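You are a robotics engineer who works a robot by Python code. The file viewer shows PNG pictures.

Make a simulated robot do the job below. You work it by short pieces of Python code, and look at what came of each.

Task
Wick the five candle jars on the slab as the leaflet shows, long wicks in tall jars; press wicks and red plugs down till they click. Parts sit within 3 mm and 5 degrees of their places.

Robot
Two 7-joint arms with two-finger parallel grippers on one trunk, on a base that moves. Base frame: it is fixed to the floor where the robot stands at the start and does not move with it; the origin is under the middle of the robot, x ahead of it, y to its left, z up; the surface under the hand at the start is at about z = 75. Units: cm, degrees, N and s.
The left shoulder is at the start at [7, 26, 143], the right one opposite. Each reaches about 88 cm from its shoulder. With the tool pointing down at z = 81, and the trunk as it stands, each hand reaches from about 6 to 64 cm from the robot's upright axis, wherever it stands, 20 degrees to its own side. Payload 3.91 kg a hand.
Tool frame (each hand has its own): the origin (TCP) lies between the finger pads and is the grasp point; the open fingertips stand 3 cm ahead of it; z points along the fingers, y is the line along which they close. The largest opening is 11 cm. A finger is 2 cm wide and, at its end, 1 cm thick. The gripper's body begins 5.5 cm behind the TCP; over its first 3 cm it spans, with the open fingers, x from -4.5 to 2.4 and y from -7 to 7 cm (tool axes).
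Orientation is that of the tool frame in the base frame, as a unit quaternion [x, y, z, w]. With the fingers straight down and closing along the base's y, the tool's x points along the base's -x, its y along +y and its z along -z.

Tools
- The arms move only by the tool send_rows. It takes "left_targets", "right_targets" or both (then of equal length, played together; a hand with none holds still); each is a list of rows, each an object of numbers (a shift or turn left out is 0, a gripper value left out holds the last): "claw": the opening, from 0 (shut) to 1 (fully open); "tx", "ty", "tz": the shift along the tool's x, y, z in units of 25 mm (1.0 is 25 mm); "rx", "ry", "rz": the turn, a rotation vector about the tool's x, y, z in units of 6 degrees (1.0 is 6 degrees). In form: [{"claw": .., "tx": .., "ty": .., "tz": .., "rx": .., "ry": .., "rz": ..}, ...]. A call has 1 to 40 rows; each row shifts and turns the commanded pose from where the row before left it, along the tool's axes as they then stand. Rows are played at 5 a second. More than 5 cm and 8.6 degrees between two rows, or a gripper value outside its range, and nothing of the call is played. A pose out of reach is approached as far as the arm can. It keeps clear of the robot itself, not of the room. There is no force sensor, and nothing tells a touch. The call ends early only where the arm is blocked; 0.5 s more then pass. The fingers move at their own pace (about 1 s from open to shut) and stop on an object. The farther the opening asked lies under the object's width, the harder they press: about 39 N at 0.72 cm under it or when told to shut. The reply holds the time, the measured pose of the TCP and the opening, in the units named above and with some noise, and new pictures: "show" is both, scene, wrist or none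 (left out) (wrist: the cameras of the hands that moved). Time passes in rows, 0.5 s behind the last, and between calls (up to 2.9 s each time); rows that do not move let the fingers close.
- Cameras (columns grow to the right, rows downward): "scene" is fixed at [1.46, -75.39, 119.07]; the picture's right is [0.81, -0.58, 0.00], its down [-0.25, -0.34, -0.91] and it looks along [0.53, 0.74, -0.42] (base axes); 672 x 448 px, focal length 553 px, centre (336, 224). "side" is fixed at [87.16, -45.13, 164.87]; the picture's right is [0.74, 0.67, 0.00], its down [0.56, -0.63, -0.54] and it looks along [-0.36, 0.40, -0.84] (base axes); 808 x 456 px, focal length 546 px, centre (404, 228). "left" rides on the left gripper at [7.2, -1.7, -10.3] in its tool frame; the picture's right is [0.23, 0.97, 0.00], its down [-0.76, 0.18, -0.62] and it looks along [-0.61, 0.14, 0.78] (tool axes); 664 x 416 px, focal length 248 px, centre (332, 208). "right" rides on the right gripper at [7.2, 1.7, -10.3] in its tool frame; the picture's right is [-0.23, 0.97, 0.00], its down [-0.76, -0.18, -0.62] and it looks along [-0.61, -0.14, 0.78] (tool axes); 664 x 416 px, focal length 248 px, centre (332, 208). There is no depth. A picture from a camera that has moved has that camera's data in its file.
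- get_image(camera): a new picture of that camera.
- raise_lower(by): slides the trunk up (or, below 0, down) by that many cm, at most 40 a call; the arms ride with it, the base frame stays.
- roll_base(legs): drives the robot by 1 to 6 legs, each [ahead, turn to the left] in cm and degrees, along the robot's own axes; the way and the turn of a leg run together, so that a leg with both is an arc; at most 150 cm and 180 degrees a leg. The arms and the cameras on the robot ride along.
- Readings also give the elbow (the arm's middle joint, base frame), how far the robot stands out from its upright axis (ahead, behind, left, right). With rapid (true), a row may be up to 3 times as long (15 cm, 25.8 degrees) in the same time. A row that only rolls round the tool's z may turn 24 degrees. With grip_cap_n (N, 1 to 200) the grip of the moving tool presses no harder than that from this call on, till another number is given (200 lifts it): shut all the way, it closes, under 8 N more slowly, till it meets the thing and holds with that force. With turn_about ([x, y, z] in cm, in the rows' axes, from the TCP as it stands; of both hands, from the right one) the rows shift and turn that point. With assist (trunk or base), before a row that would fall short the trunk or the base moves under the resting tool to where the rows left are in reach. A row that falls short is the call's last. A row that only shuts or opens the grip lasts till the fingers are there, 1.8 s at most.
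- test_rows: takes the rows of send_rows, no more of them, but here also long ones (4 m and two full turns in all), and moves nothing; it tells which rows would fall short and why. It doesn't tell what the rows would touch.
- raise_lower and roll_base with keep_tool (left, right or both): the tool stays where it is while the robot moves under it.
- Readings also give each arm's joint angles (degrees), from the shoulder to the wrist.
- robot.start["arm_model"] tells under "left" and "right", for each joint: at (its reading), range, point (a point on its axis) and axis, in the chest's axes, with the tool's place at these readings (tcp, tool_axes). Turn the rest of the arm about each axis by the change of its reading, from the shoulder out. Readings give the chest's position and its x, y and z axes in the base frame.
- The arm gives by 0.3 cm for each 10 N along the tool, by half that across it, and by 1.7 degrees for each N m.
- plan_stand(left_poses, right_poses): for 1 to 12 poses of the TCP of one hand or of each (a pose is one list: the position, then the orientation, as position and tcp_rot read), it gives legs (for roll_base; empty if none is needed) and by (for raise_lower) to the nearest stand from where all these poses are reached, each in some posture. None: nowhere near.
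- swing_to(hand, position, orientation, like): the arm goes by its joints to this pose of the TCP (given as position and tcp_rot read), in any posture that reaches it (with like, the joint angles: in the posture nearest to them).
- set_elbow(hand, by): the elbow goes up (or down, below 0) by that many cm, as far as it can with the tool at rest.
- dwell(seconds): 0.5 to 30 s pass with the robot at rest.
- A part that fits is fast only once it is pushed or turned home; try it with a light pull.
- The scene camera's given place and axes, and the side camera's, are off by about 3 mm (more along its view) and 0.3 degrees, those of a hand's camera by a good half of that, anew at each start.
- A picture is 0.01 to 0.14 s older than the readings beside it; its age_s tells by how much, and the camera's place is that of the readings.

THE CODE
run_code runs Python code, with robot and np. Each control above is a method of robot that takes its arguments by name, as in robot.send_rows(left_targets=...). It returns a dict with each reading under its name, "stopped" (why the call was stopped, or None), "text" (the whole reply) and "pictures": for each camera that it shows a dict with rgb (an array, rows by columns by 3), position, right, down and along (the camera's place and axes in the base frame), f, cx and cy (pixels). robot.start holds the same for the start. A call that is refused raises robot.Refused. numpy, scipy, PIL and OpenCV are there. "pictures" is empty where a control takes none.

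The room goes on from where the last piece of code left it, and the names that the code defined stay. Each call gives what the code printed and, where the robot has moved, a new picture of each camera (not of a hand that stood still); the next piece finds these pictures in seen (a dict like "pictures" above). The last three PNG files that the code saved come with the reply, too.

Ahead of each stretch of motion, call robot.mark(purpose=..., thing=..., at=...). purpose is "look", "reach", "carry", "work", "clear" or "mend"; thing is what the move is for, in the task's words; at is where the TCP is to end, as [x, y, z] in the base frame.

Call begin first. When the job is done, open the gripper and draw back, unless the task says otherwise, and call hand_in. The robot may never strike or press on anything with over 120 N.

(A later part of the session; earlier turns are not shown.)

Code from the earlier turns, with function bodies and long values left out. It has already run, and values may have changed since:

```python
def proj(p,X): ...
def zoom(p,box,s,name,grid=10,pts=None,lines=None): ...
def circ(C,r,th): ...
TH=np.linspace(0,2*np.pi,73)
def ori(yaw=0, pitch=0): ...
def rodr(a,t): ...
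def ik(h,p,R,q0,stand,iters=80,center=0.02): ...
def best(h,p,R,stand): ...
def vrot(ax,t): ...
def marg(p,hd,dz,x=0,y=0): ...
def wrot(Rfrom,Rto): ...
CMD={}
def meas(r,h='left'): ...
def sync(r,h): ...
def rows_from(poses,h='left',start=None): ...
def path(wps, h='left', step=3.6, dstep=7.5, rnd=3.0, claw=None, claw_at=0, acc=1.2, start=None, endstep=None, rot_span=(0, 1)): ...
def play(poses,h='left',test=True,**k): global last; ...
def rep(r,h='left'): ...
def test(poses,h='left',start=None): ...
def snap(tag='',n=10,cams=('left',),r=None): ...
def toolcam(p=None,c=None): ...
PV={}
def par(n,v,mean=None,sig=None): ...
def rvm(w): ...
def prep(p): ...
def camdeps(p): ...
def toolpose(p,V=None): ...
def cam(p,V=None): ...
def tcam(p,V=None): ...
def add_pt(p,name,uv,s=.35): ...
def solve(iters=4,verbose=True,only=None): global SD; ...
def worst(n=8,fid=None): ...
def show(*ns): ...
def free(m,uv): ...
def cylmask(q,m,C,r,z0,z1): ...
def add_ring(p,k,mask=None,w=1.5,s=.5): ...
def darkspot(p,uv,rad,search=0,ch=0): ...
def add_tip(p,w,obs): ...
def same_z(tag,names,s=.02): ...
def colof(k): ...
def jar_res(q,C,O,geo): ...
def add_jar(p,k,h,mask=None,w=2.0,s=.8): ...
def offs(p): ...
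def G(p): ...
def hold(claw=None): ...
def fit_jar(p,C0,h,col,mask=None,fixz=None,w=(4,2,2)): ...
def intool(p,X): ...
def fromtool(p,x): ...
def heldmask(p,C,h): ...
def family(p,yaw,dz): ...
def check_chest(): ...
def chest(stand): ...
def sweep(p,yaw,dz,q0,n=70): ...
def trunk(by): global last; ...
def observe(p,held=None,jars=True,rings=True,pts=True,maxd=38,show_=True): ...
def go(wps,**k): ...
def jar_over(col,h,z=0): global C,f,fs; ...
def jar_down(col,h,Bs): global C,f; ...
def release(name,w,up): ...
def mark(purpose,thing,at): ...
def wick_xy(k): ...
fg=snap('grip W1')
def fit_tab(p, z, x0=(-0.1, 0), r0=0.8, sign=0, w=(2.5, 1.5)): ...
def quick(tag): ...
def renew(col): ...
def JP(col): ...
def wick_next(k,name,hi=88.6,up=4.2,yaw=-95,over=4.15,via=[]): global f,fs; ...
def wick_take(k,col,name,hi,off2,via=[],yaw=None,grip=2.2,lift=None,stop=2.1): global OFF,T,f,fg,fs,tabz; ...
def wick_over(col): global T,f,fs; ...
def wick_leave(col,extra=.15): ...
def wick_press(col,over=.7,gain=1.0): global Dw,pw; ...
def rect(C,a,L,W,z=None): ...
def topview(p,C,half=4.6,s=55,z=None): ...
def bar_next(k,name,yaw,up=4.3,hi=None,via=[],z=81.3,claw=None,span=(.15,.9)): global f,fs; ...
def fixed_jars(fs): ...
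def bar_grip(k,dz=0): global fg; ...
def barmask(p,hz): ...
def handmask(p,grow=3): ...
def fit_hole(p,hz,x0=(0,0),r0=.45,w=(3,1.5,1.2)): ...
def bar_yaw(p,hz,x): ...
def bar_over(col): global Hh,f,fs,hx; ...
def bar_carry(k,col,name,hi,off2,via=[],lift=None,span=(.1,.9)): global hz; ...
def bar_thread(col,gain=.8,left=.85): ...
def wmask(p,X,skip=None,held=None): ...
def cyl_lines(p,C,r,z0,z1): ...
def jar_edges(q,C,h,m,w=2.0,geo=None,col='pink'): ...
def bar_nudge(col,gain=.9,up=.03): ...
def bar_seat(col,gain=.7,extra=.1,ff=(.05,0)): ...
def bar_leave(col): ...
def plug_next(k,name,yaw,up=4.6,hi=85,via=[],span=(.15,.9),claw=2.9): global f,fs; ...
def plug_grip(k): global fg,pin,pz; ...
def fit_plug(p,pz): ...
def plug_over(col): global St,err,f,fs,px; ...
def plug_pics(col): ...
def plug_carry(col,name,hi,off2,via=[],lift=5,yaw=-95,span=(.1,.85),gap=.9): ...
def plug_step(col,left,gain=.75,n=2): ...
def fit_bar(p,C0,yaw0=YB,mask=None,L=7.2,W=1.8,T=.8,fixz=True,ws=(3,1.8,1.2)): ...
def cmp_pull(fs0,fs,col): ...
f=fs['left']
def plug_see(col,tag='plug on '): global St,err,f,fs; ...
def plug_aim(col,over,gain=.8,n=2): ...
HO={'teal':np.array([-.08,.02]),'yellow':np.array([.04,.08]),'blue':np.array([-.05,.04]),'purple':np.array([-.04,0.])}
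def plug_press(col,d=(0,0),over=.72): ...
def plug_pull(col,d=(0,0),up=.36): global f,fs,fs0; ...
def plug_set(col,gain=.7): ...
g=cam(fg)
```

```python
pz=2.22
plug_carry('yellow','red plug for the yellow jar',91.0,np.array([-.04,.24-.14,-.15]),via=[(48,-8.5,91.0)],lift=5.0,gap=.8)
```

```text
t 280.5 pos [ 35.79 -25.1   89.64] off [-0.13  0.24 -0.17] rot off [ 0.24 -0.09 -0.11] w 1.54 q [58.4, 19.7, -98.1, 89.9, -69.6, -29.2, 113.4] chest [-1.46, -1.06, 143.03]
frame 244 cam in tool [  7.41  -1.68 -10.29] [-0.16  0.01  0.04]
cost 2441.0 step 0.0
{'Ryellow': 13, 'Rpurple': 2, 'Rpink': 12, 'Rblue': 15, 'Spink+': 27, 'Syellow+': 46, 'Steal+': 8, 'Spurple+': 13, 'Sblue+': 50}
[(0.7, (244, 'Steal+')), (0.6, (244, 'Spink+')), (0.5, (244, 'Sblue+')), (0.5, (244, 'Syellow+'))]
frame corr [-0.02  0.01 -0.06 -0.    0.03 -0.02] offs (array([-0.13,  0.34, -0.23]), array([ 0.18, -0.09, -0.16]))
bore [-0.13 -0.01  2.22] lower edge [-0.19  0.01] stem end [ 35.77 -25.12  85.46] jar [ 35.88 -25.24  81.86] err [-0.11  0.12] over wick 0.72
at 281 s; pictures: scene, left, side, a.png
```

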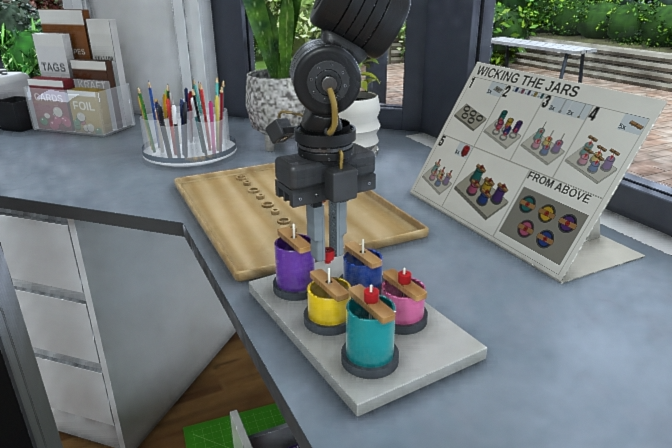

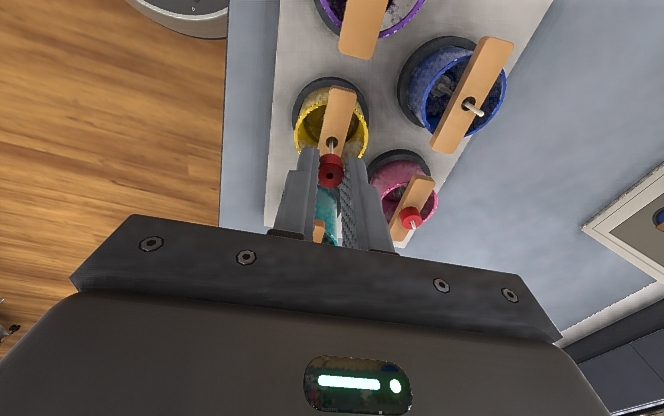

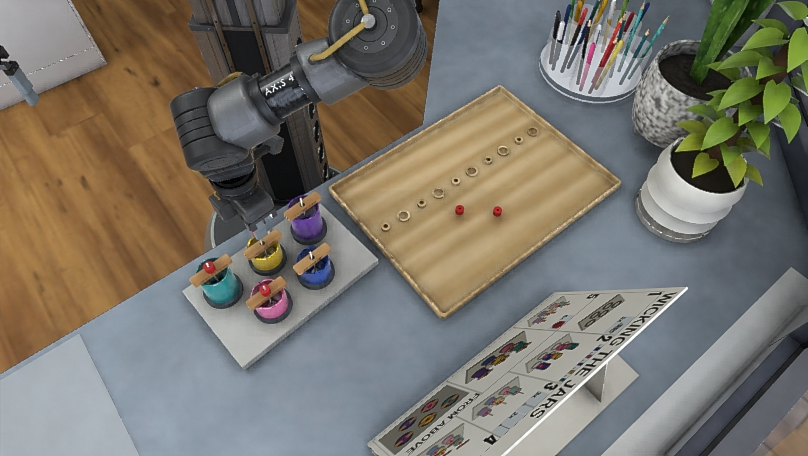

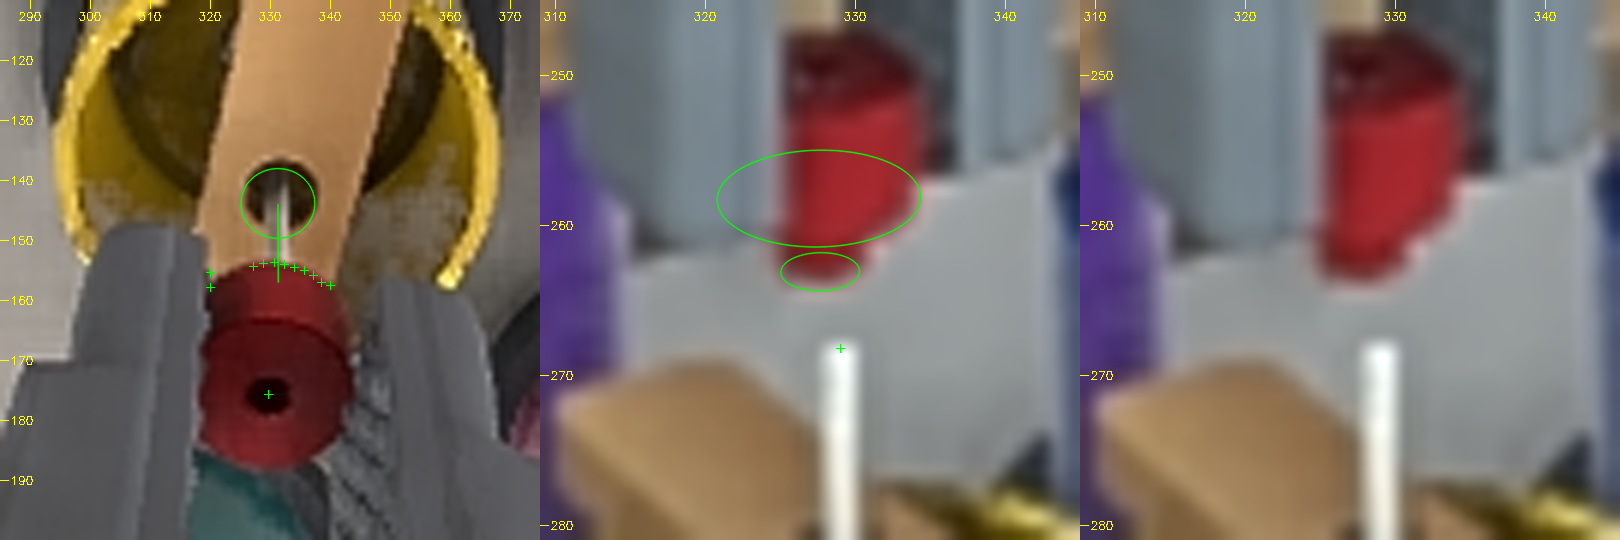

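```python
PX=np.array([-.155,-.005]);St=fromtool(f,[PX[0],PX[1],pz+1.9]);err=St[:2]-JP('yellow')[:2];print(err)
plug_step('yellow',.15,gain=.65,n=2)
St=fromtool(f,[PX[0],PX[1],pz+1.9]);err=St[:2]-JP('yellow')[:2];print(err)
```

```text
[-0.11  0.1 ]
t 281.3 pos [ 36.   -25.12  89.05] off [ 0.01  0.28 -0.19] rot off [ 0.25  0.07 -0.11] w 1.54 q [58.0, 19.5, -98.3, 88.3, -68.6, -29.0, 111.8] chest [-1.46, -1.09, 143.03]
frame 247 cam in tool [  7.11  -1.76 -10.25] [-0.12  0.22  0.07]
cost 2475.8 step 0.0
{'Ryellow': 13, 'Rpurple': 1, 'Rpink': 11, 'Rblue': 15, 'Spink+': 26, 'Syellow+': 47, 'Steal+': 7, 'Spurple+': 12, 'Sblue+': 48}
[(0.6, (247, 'Spurple+')), (0.5, (247, 'Steal+')), (0.5, (247, 'Syellow+')), (0.5, (247, 'Spink+'))]
frame corr [ 0.04 -0.02 -0.05  0.02 -0.03 -0.05] offs (array([ 0.03,  0.21, -0.26]), array([ 0.24, -0.08, -0.13]))
bore [-0.13 -0.01  2.22] lower edge [-0.18  0.02] stem end [ 36.   -25.31  84.85] jar [ 35.88 -25.24  81.86] err [ 0.12 -0.07] over wick 0.11
[ 0.13 -0.09]
at 281 s; pictures: scene, left, side, a.png
```

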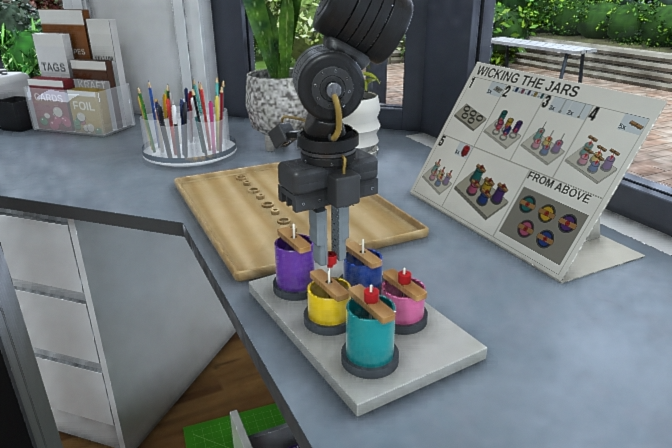

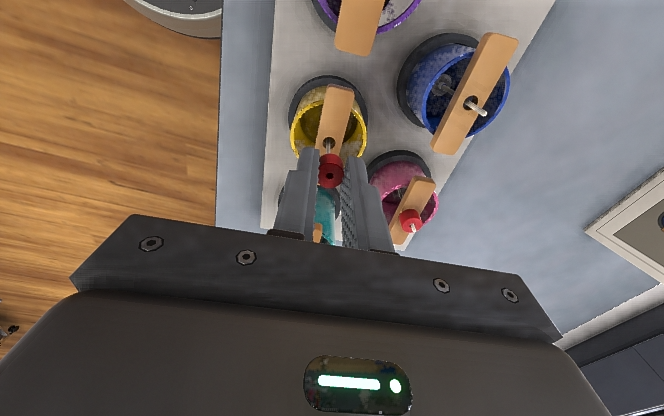

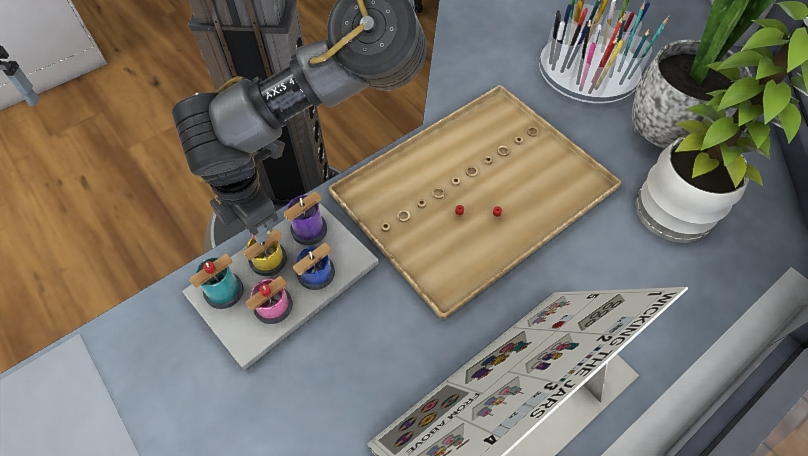

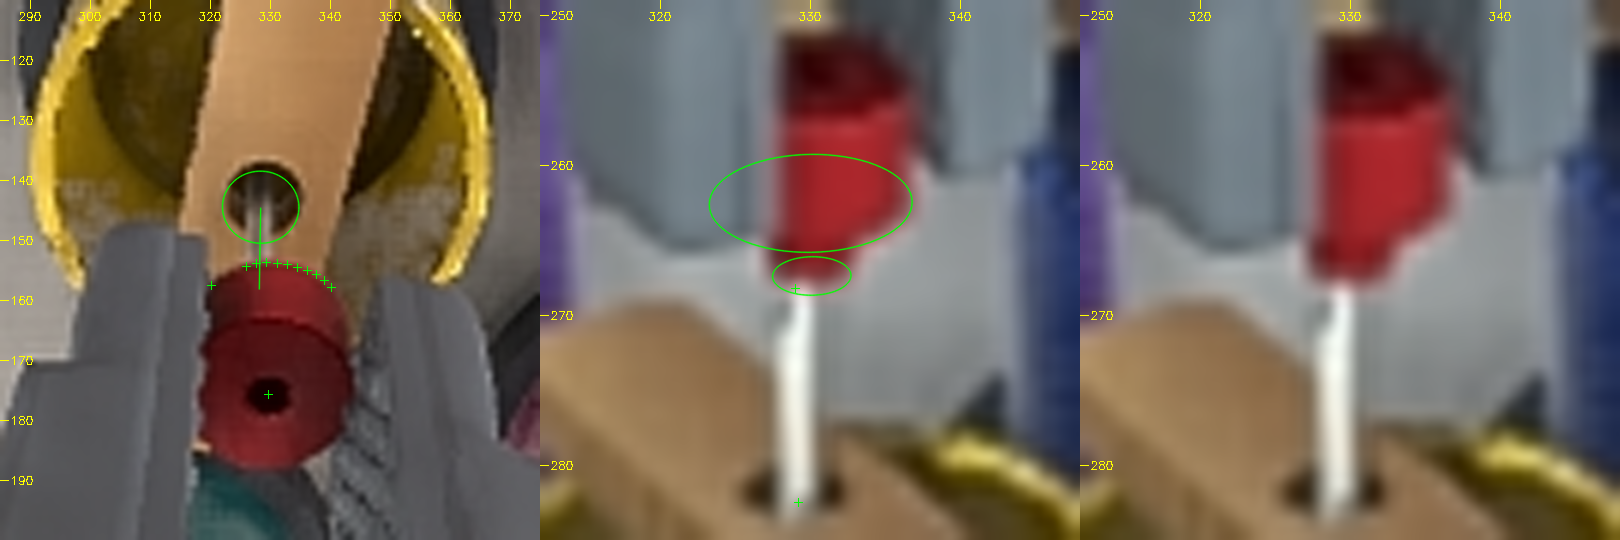

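```python
def wick_step(col,left,gain,n):
    global St,err
    plug_step(col,left,gain,n)
    St=fromtool(f,[PX[0],PX[1],pz+1.9]);err=St[:2]-JP(col)[:2];print('err',err,'offs',offs(f)[0])
wick_step('yellow',.08,.75,1)
```

```text
t 282.0 pos [ 35.74 -25.26  88.95] off [-0.16  0.07 -0.26] rot off [ 0.25  0.07 -0.11] w 1.54 q [58.8, 19.3, -99.5, 88.9, -68.0, -28.6, 112.7] chest [-1.37, -1.17, 143.01]
frame 250 cam in tool [  7.31  -1.63 -10.25] [-0.11  0.09  0.1 ]
cost 2508.3 step 0.0
{'Ryellow': 14, 'Rpink': 12, 'Rblue': 15, 'Spink+': 26, 'Syellow+': 44, 'Steal+': 6, 'Spurple+': 12, 'Sblue+': 48}
[(1.2, (250, 'Steal+')), (0.5, (250, 'Spink+')), (0.5, (250, 'Sblue+')), (0.4, (250, 'Syellow+'))]
frame corr [ 0.04  0.05  0.02  0.02 -0.06 -0.02] offs (array([-0.07,  0.17, -0.26]), array([ 0.24, -0.06, -0.16]))
bore [-0.13 -0.01  2.22] lower edge [-0.19  0.01] stem end [ 35.81 -25.28  84.82] jar [ 35.88 -25.24  81.86] err [-0.07 -0.04] over wick 0.08
err [-0.07 -0.06] offs [-0.07  0.17 -0.26]
at 282 s; pictures: scene, side, a.png
```

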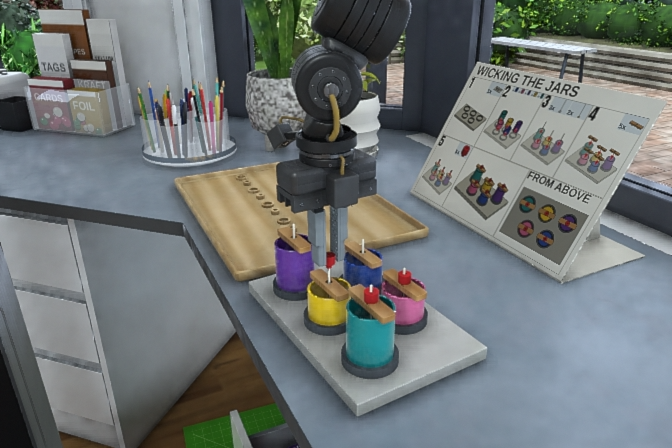

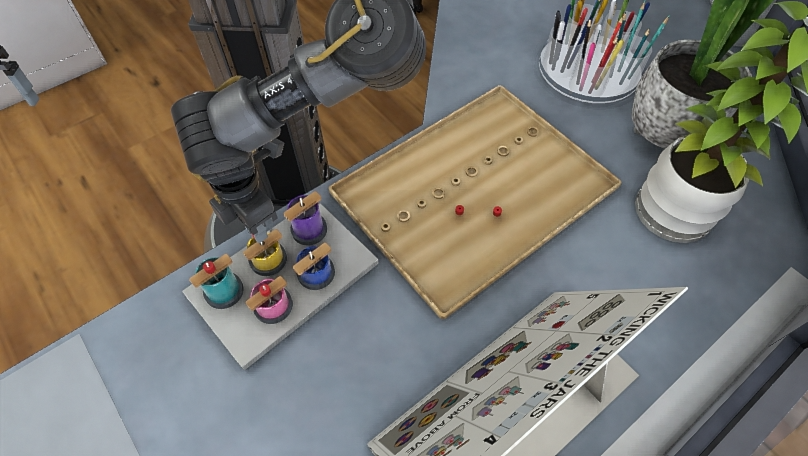

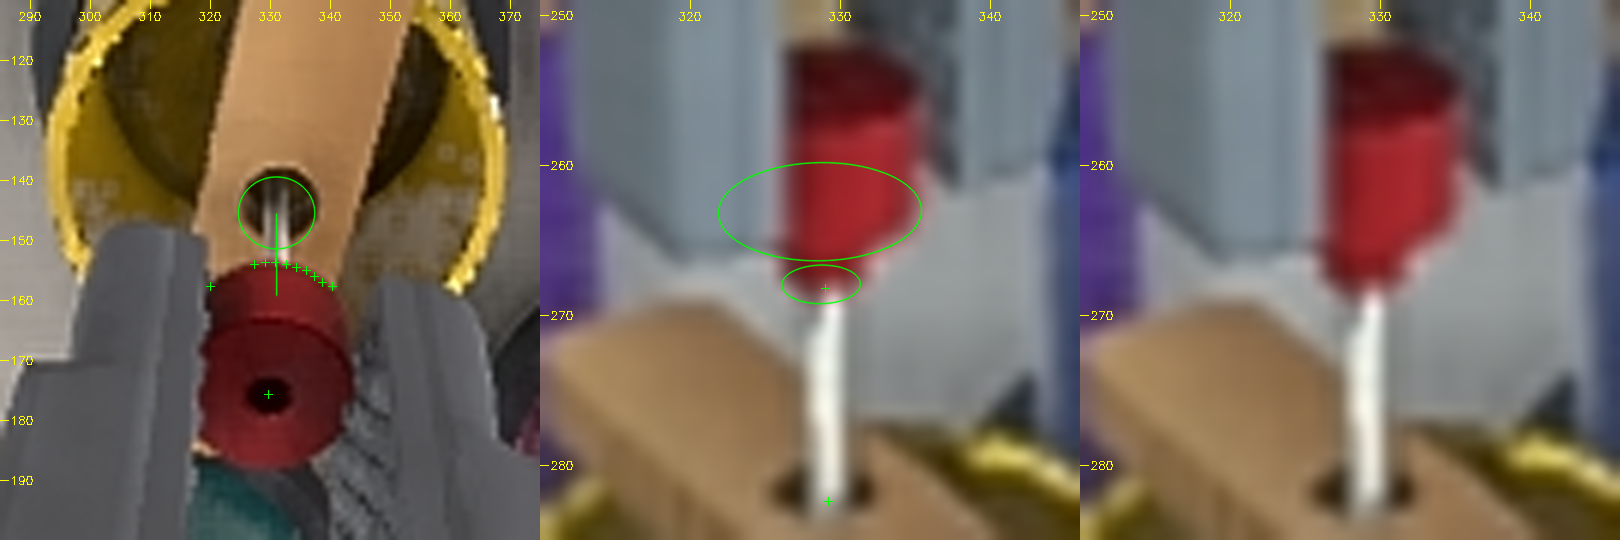

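```python
mark('work','red plug on the yellow jar',[35.89,-25.05,86.1])
err=np.array([-.03,-.05])
wick_step('yellow',-.42,.8,3)
```

```text
t 282.9 pos [ 35.78 -25.01  88.43] off [-0.14  0.28 -0.27] rot off [ 0.25  0.07 -0.11] w 1.54 q [58.3, 19.3, -99.7, 88.2, -67.3, -28.7, 112.0] chest [-1.36, -1.14, 143.02]
frame 253 cam in tool [  7.17  -1.66 -10.39] [-0.09  0.13  0.06]
cost 2537.1 step 0.0
{'Ryellow': 14, 'Rpurple': 1, 'Rpink': 11, 'Rblue': 15, 'Spink+': 25, 'Syellow+': 43, 'Steal+': 4, 'Spurple+': 12, 'Sblue+': 49}
[(0.7, (253, 'Steal+')), (0.5, (253, 'Sblue+')), (0.5, (253, 'Syellow+')), (0.4, (253, 'Spink+'))]
frame corr [ 0.08 -0.02  0.01  0.01 -0.05 -0.01] offs (array([-0.04,  0.24, -0.22]), array([ 0.23, -0.06, -0.13]))
bore [-0.13 -0.01  2.22] lower edge [-0.18 -0.01] stem end [ 35.87 -25.17  84.37] jar [ 35.88 -25.24  81.86] err [-0.01  0.07] over wick -0.37
err [-0.01  0.05] offs [-0.04  0.24 -0.22]
at 283 s; pictures: scene, left, side, a.png
```

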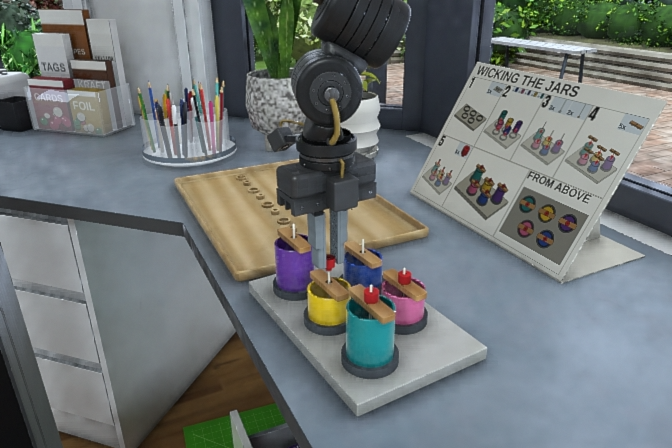

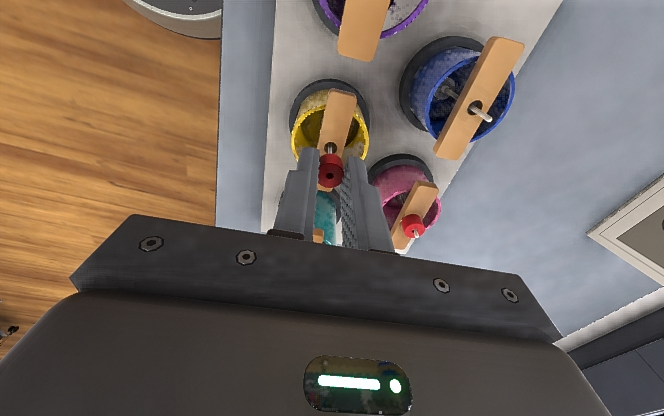

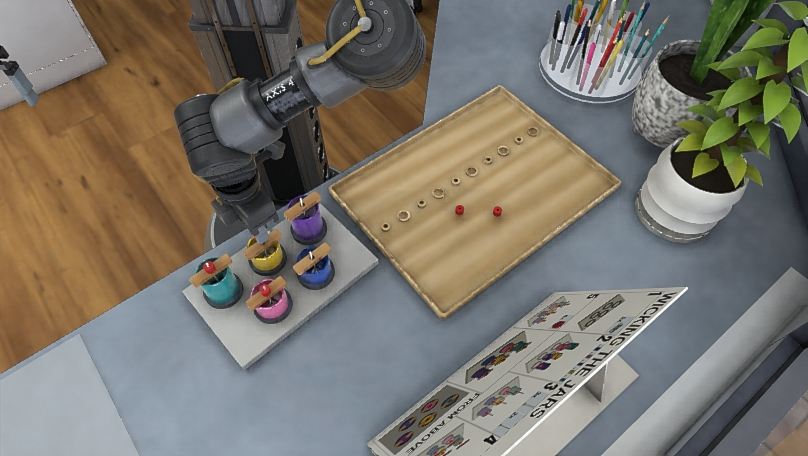

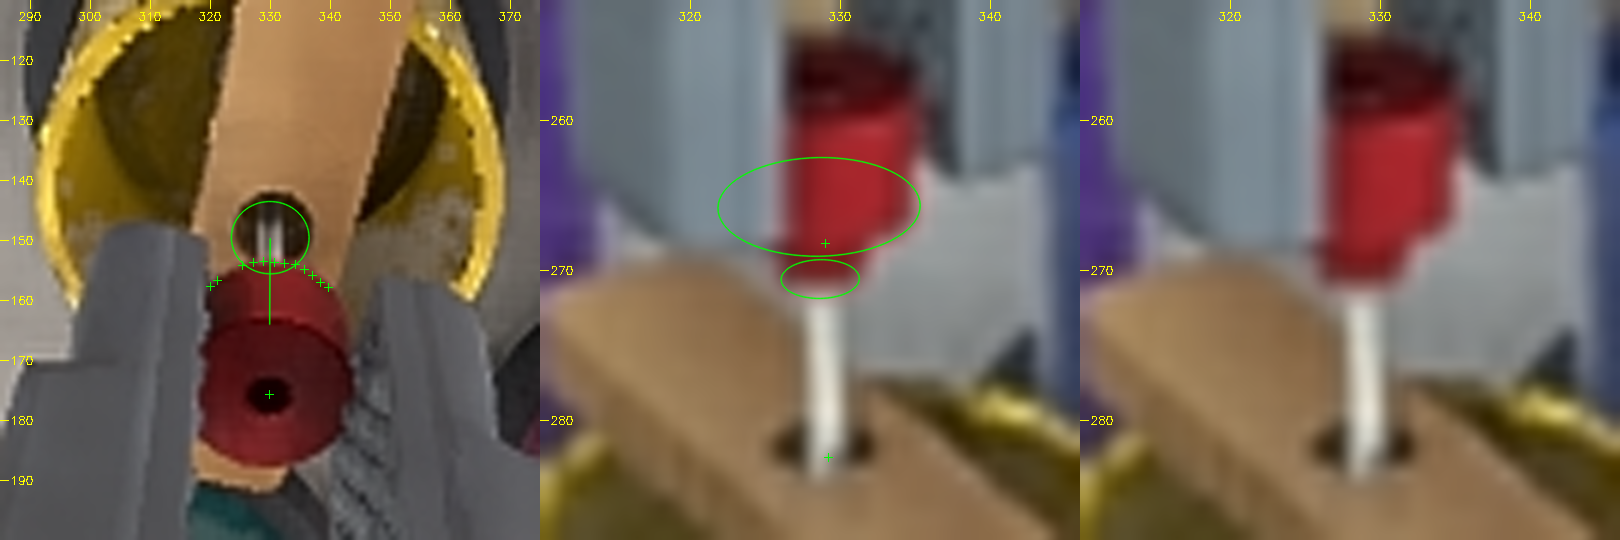

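```python
HO['yellow']=np.array([.04,.10])
err=St[:2]-JP('yellow')[:2]-HO['yellow'];print(err)
plug_aim('yellow',.14,gain=.6,n=3)
```

```text
[-0.05 -0.05]
t 283.9 pos [ 35.82 -24.93  86.94] off [-0.13  0.33 -0.19] rot off [ 0.25  0.07 -0.11] w 1.54 q [57.0, 18.9, -100.2, 85.7, -65.0, -29.0, 109.4] chest [-1.36, -1.16, 143.02]
frame 256 cam in tool [  7.2   -1.59 -10.41] [-0.13  0.07  0.12]
offs [-0.05  0.28 -0.14] lower edge [-0.18 -0.  ] PX [-0.15 -0.01] stem end [ 35.88 -25.12  82.87] jar [ 35.88 -25.24  81.86] err to hole [-0.03  0.02] over bar 0.22 bar (array([ 35.9 , -25.3 , -95.6 ,  82.66]), 30, 0.15)
at 284 s; pictures: scene, left, side, a.png
```

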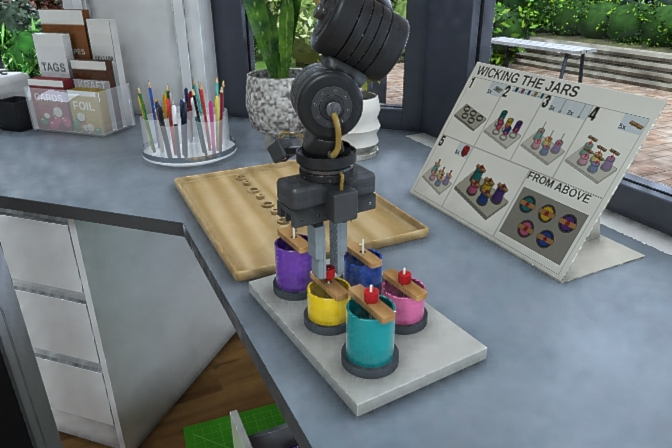

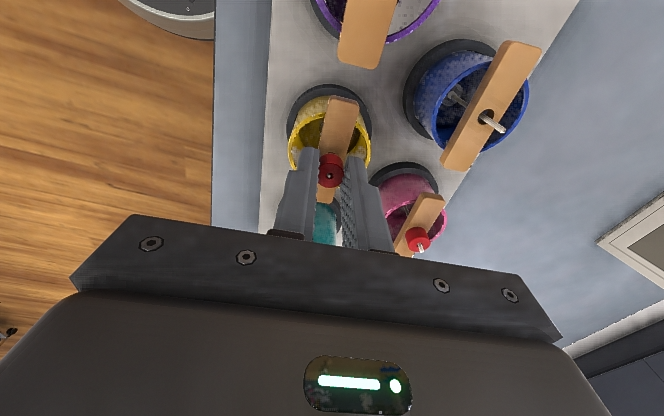

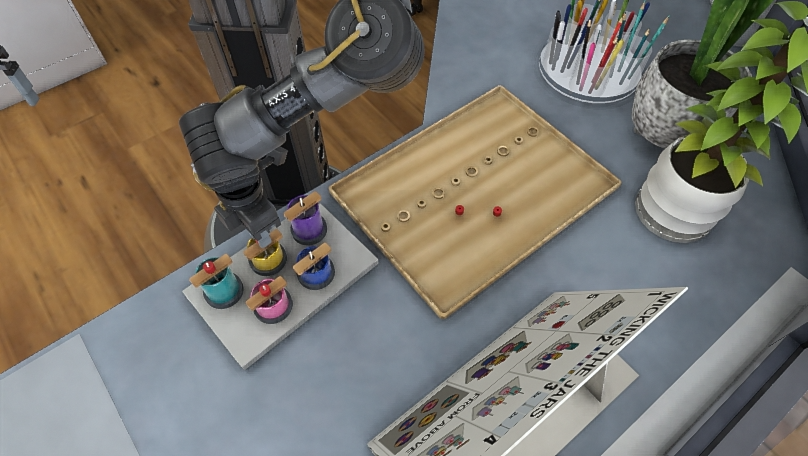

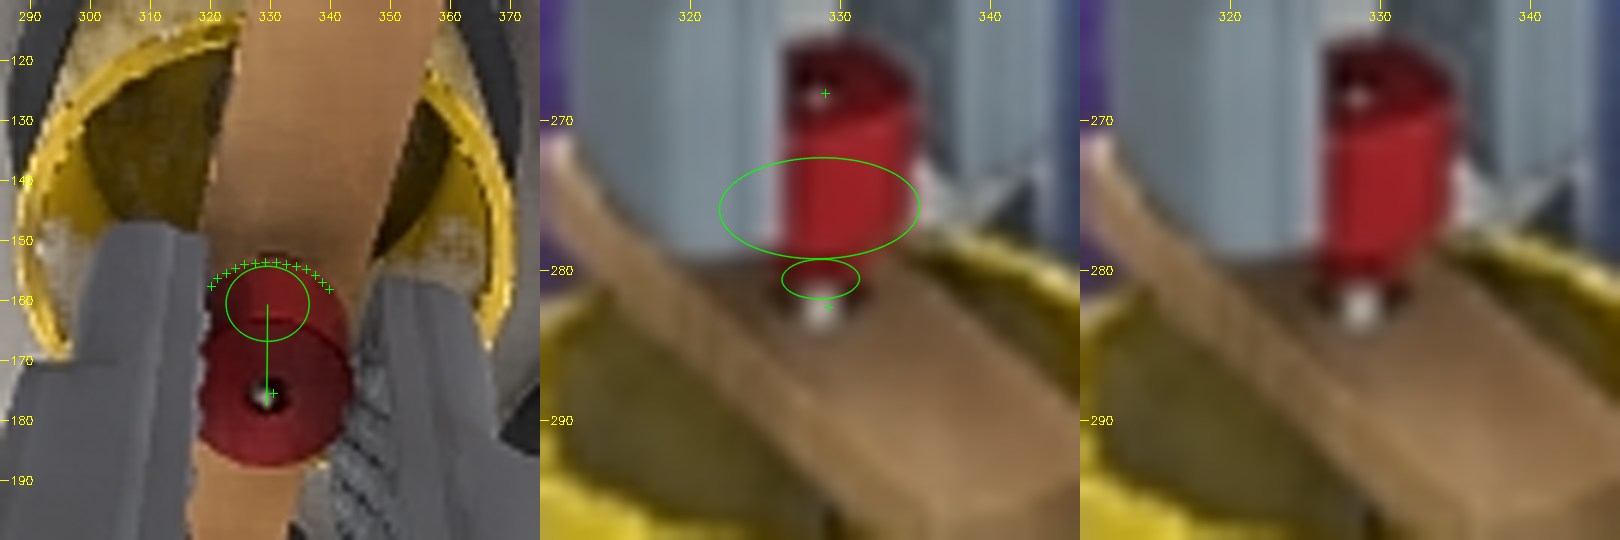

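```python
plug_aim('yellow',-.36,gain=.4,n=3)
```

```text
t 284.7 pos [ 35.91 -25.06  86.7 ] off [-0.05  0.21  0.14] rot off [ 0.08  0.08 -0.11] w 1.54 q [56.7, 18.6, -100.3, 84.5, -64.4, -28.7, 108.5] chest [-1.52, -1.07, 142.99]
frame 259 cam in tool [  7.25  -1.83 -10.14] [-0.01  0.11  0.14]
offs [-0.02  0.17  0.1 ] lower edge [-0.18  0.01] PX [-0.15 -0.01] stem end [ 35.92 -25.25  82.54] jar [ 35.87 -25.24  81.86] err to hole [ 0.01 -0.11] over bar -0.12 bar (array([ 35.9 , -25.31, -95.76,  82.66]), 28, 0.15)
at 285 s; pictures: scene, left, side, a.png
```

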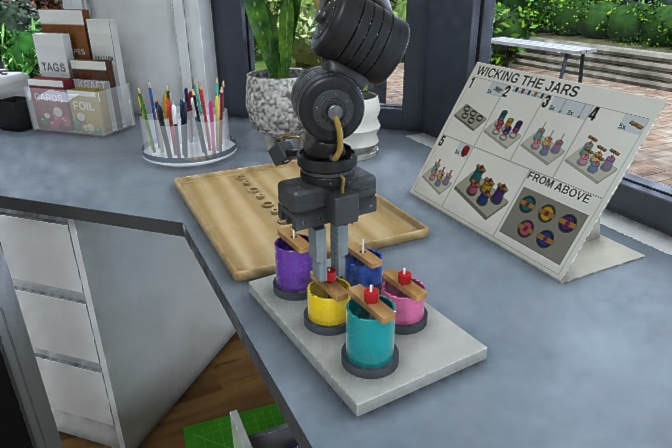

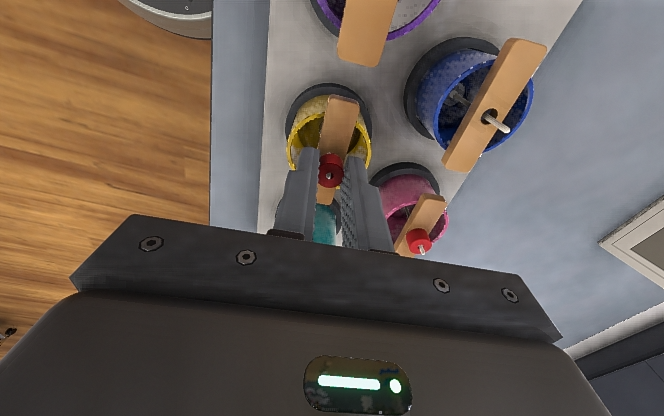

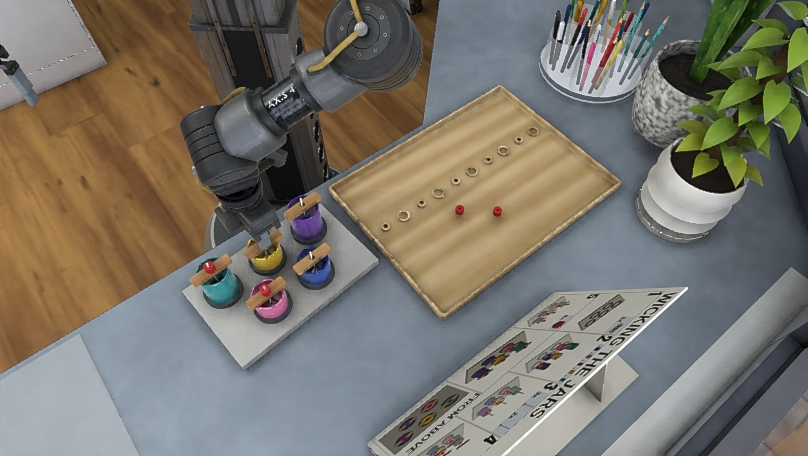

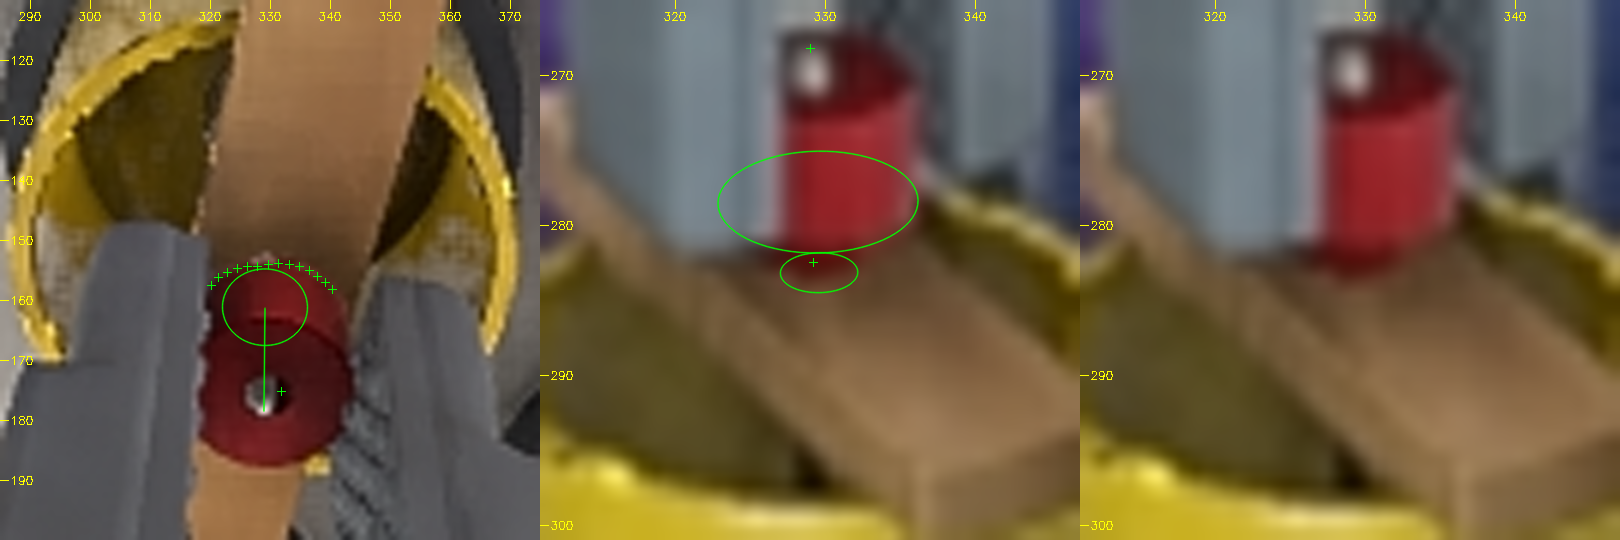

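```python
p0,Rr=CMD['left'];d=np.array([-.01,.09,0])
r=play([(p0+d*.6+[0,0,.32],Rr,None),(p0+d+[0,0,.36],Rr,None),(p0+d+[0,0,.2],Rr,None),(p0+d+[0,0,-.05],Rr,None)])
plug_see('yellow')
```

```text
t 285.8 pos [ 36.03 -24.87  86.49] off [ 0.08  0.31 -0.02] rot off [ 0.08  0.08 -0.11] w 1.54 q [56.5, 18.9, -100.3, 84.6, -64.2, -28.9, 108.2] chest [-1.43, -1.09, 143.0]
frame 262 cam in tool [  7.1   -1.79 -10.36] [-0.    0.11  0.08]
offs [ 0.05  0.23 -0.02] lower edge [-0.18  0.  ] PX [-0.15 -0.01] stem end [ 35.98 -25.09  82.37] jar [ 35.87 -25.24  81.86] err to hole [0.07 0.05] over bar -0.29 bar (array([ 35.99, -25.28, -95.38,  82.66]), 30, 0.08)
at 286 s; pictures: scene, side, a.png
```

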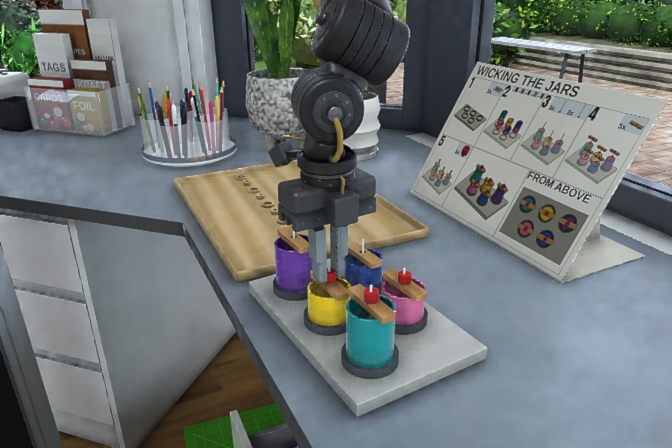

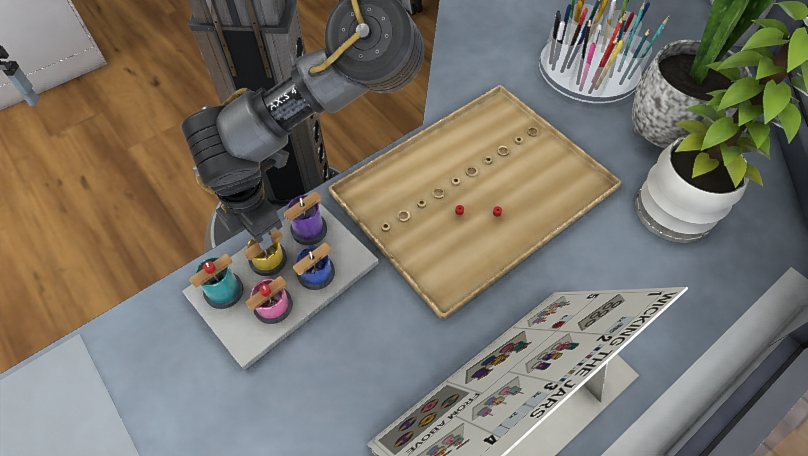

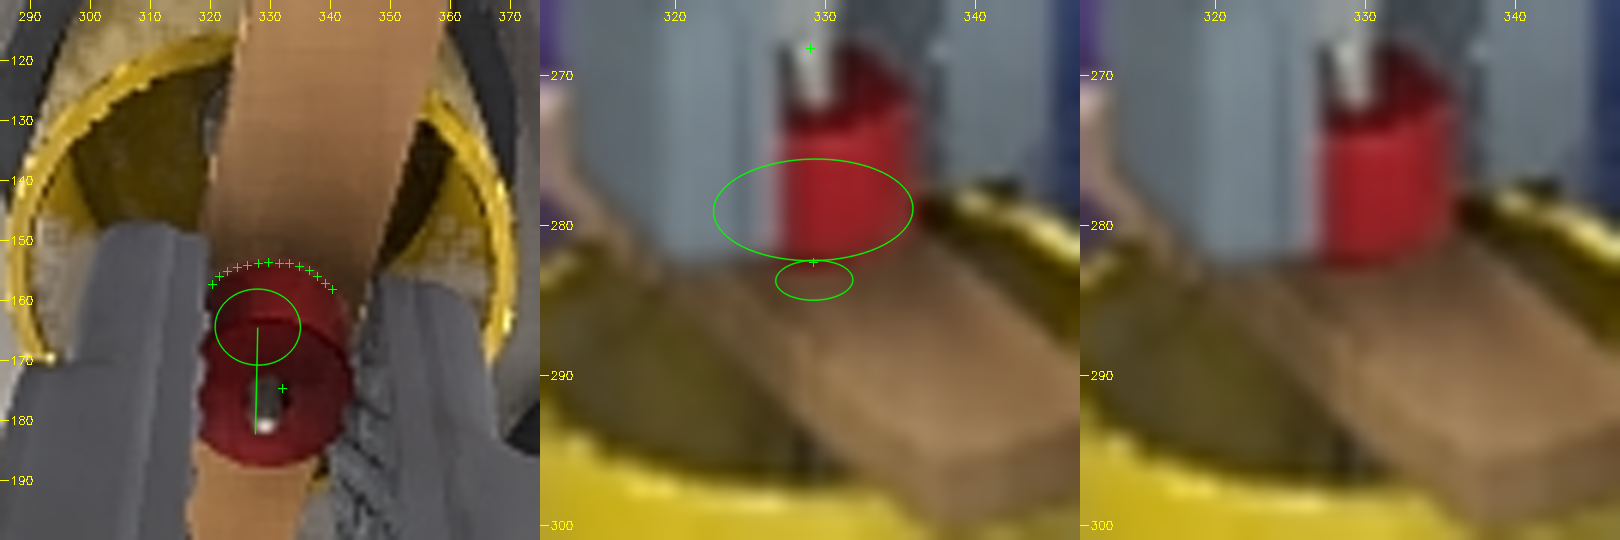

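```python
plug_press('yellow',(-.06,-.06),over=.8)
```

```text
t 287.0 pos [ 35.92 -25.11  86.08] off [0.03 0.13 0.65] rot off [-0.01 -0.16 -0.11] w 1.53 q [56.1, 18.4, -100.4, 83.3, -63.5, -29.0, 107.2] chest [-1.52, -0.99, 143.01]
frame 265 cam in tool [  7.4   -1.74 -10.27] [ 0.02 -0.04  0.15]
offs [0.04 0.22 0.62] lower edge [-0.19  0.  ] PX [-0.15 -0.01] stem end [ 35.92 -25.18  81.93] jar [ 35.87 -25.24  81.86] err to hole [ 0.01 -0.04] over bar -0.73 bar (array([ 35.92, -25.14, -95.08,  82.66]), 30, 0.2)
at 287 s; pictures: scene, left, side, a.png
```

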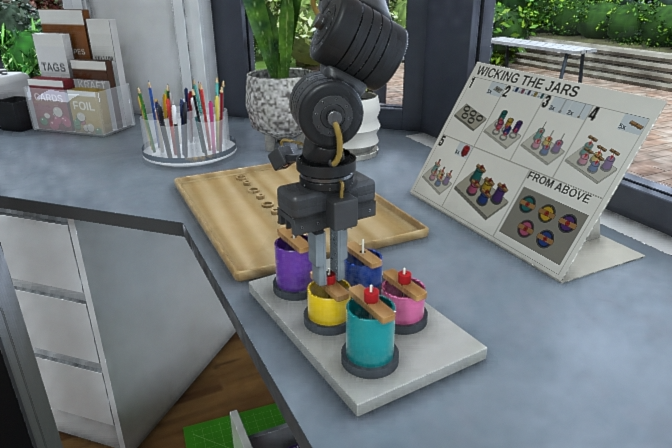

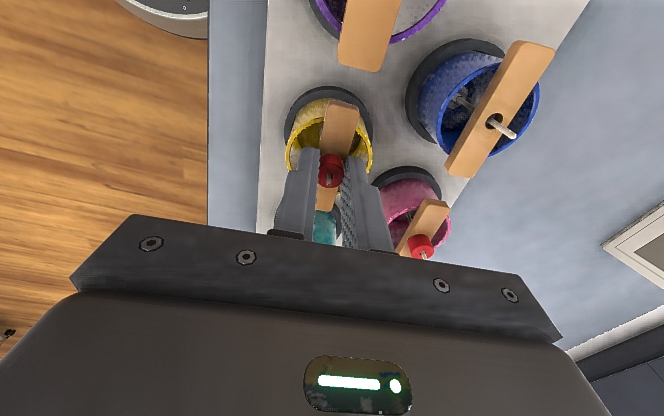

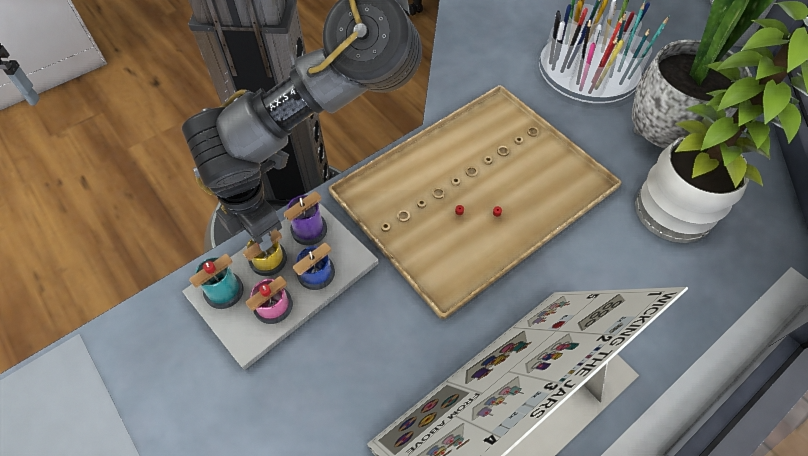

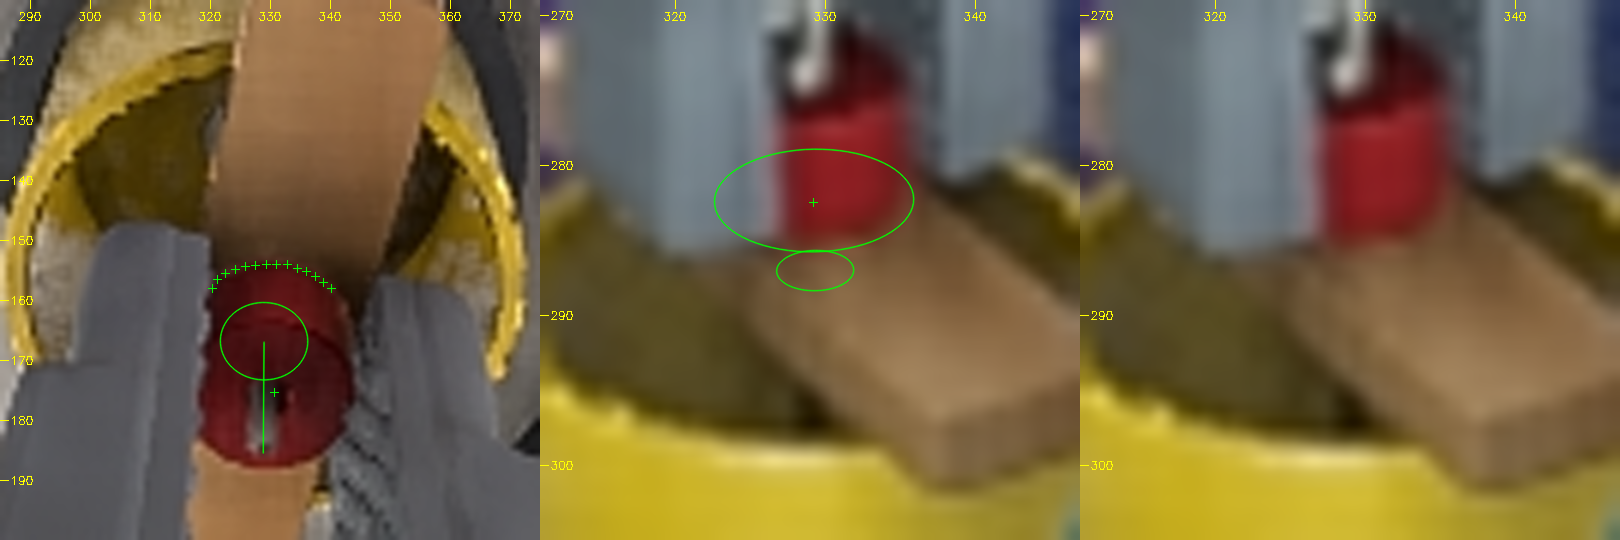

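```python
plug_pull('yellow',(-.02,-.04),up=.38)
```

```text
t 287.9 pos [ 35.71 -24.99  86.33] off [-0.16  0.29 -0.25] rot off [ 0.15 -0.17 -0.11] w 1.5 q [56.2, 18.5, -100.0, 84.3, -64.4, -29.2, 108.3] chest [-1.35, -1.1, 143.03]
frame 268 cam in tool [  7.16  -1.58 -10.34] [-0.01  0.03 -0.01]
offs [-0.1   0.22 -0.24] lower edge [-0.2   0.01] PX [-0.15 -0.01] stem end [ 35.76 -25.2   82.22] jar [ 35.87 -25.24  81.85] err to hole [-0.15 -0.07] over bar -0.44 bar (array([ 35.8 , -25.22, -94.86,  82.65]), 30, 0.22)
bar, free height: before (array([ 35.92, -25.1 , -95.06,  82.73]), 31, 0.19) after (array([ 35.77, -25.12, -95.07,  83.01]), 32, 0.15)
at 288 s; pictures: scene, left, side, a.png, b.png
```

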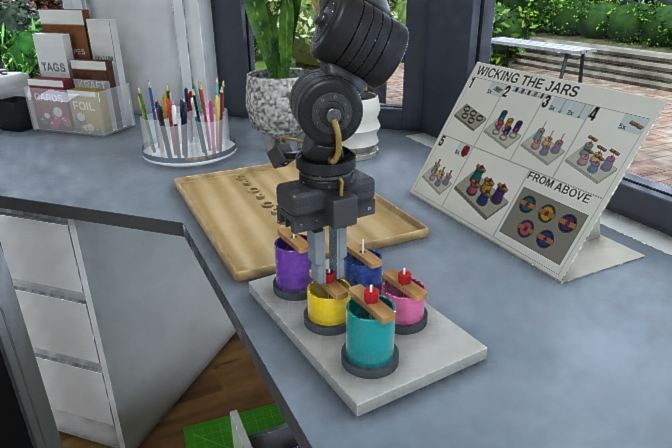

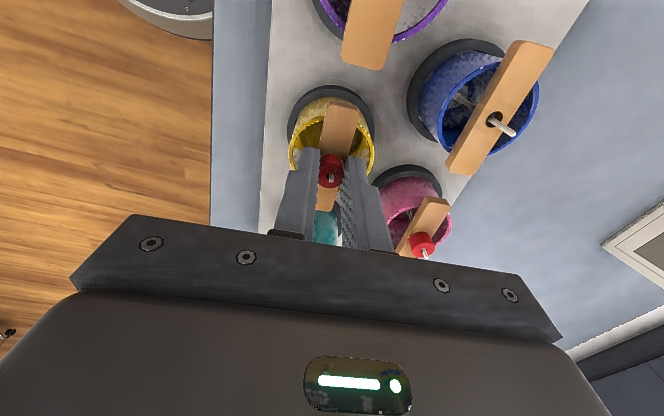

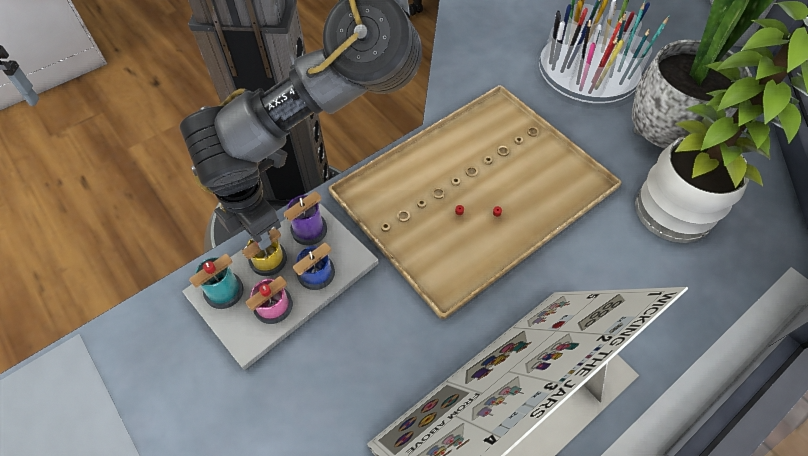

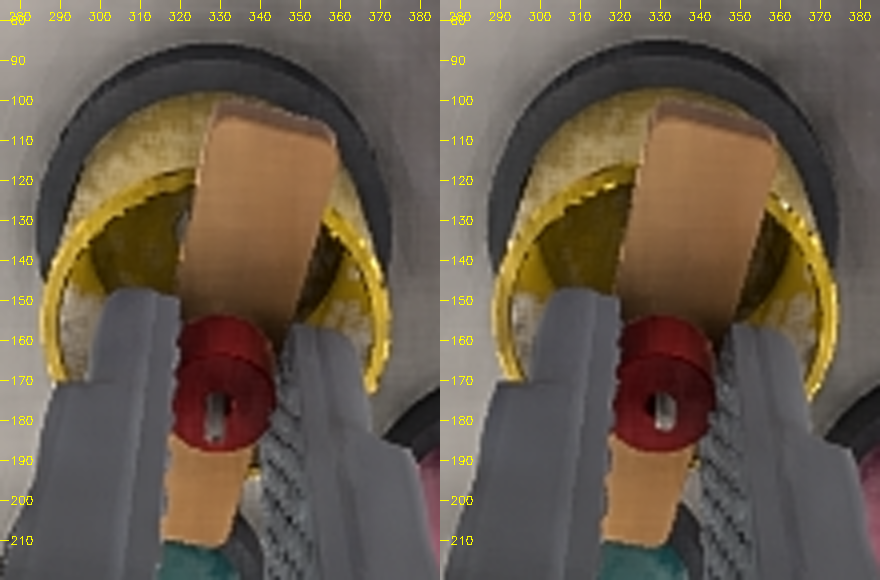

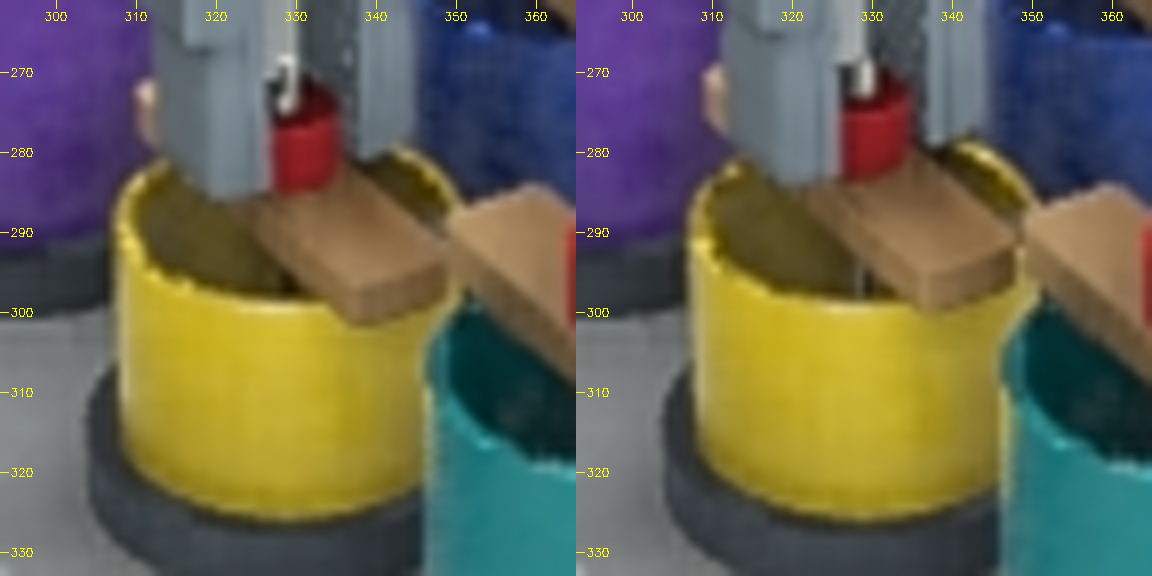

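```python
plug_set('yellow',gain=.45)
```

```text
t 288.7 pos [ 35.89 -25.16  85.97] off [-0.03  0.14 -0.29] rot off [ 0.16 -0.01 -0.11] w 1.5 q [56.0, 18.3, -100.1, 83.4, -63.8, -29.0, 107.4] chest [-1.34, -1.11, 143.04]
frame 271 cam in tool [  7.24  -1.71 -10.32] [-0.02  0.01  0.05]
offs [-0.    0.13 -0.23] lower edge [-0.15  0.07] PX [-0.15 -0.01] stem end [ 35.91 -25.31  81.9 ] jar [ 35.87 -25.24  81.85] err to hole [-0.   -0.18] over bar -0.75 bar (array([ 35.91, -25.12, -95.1 ,  82.65]), 26, 0.19)
at 289 s; pictures: scene, left, side, a.png
```

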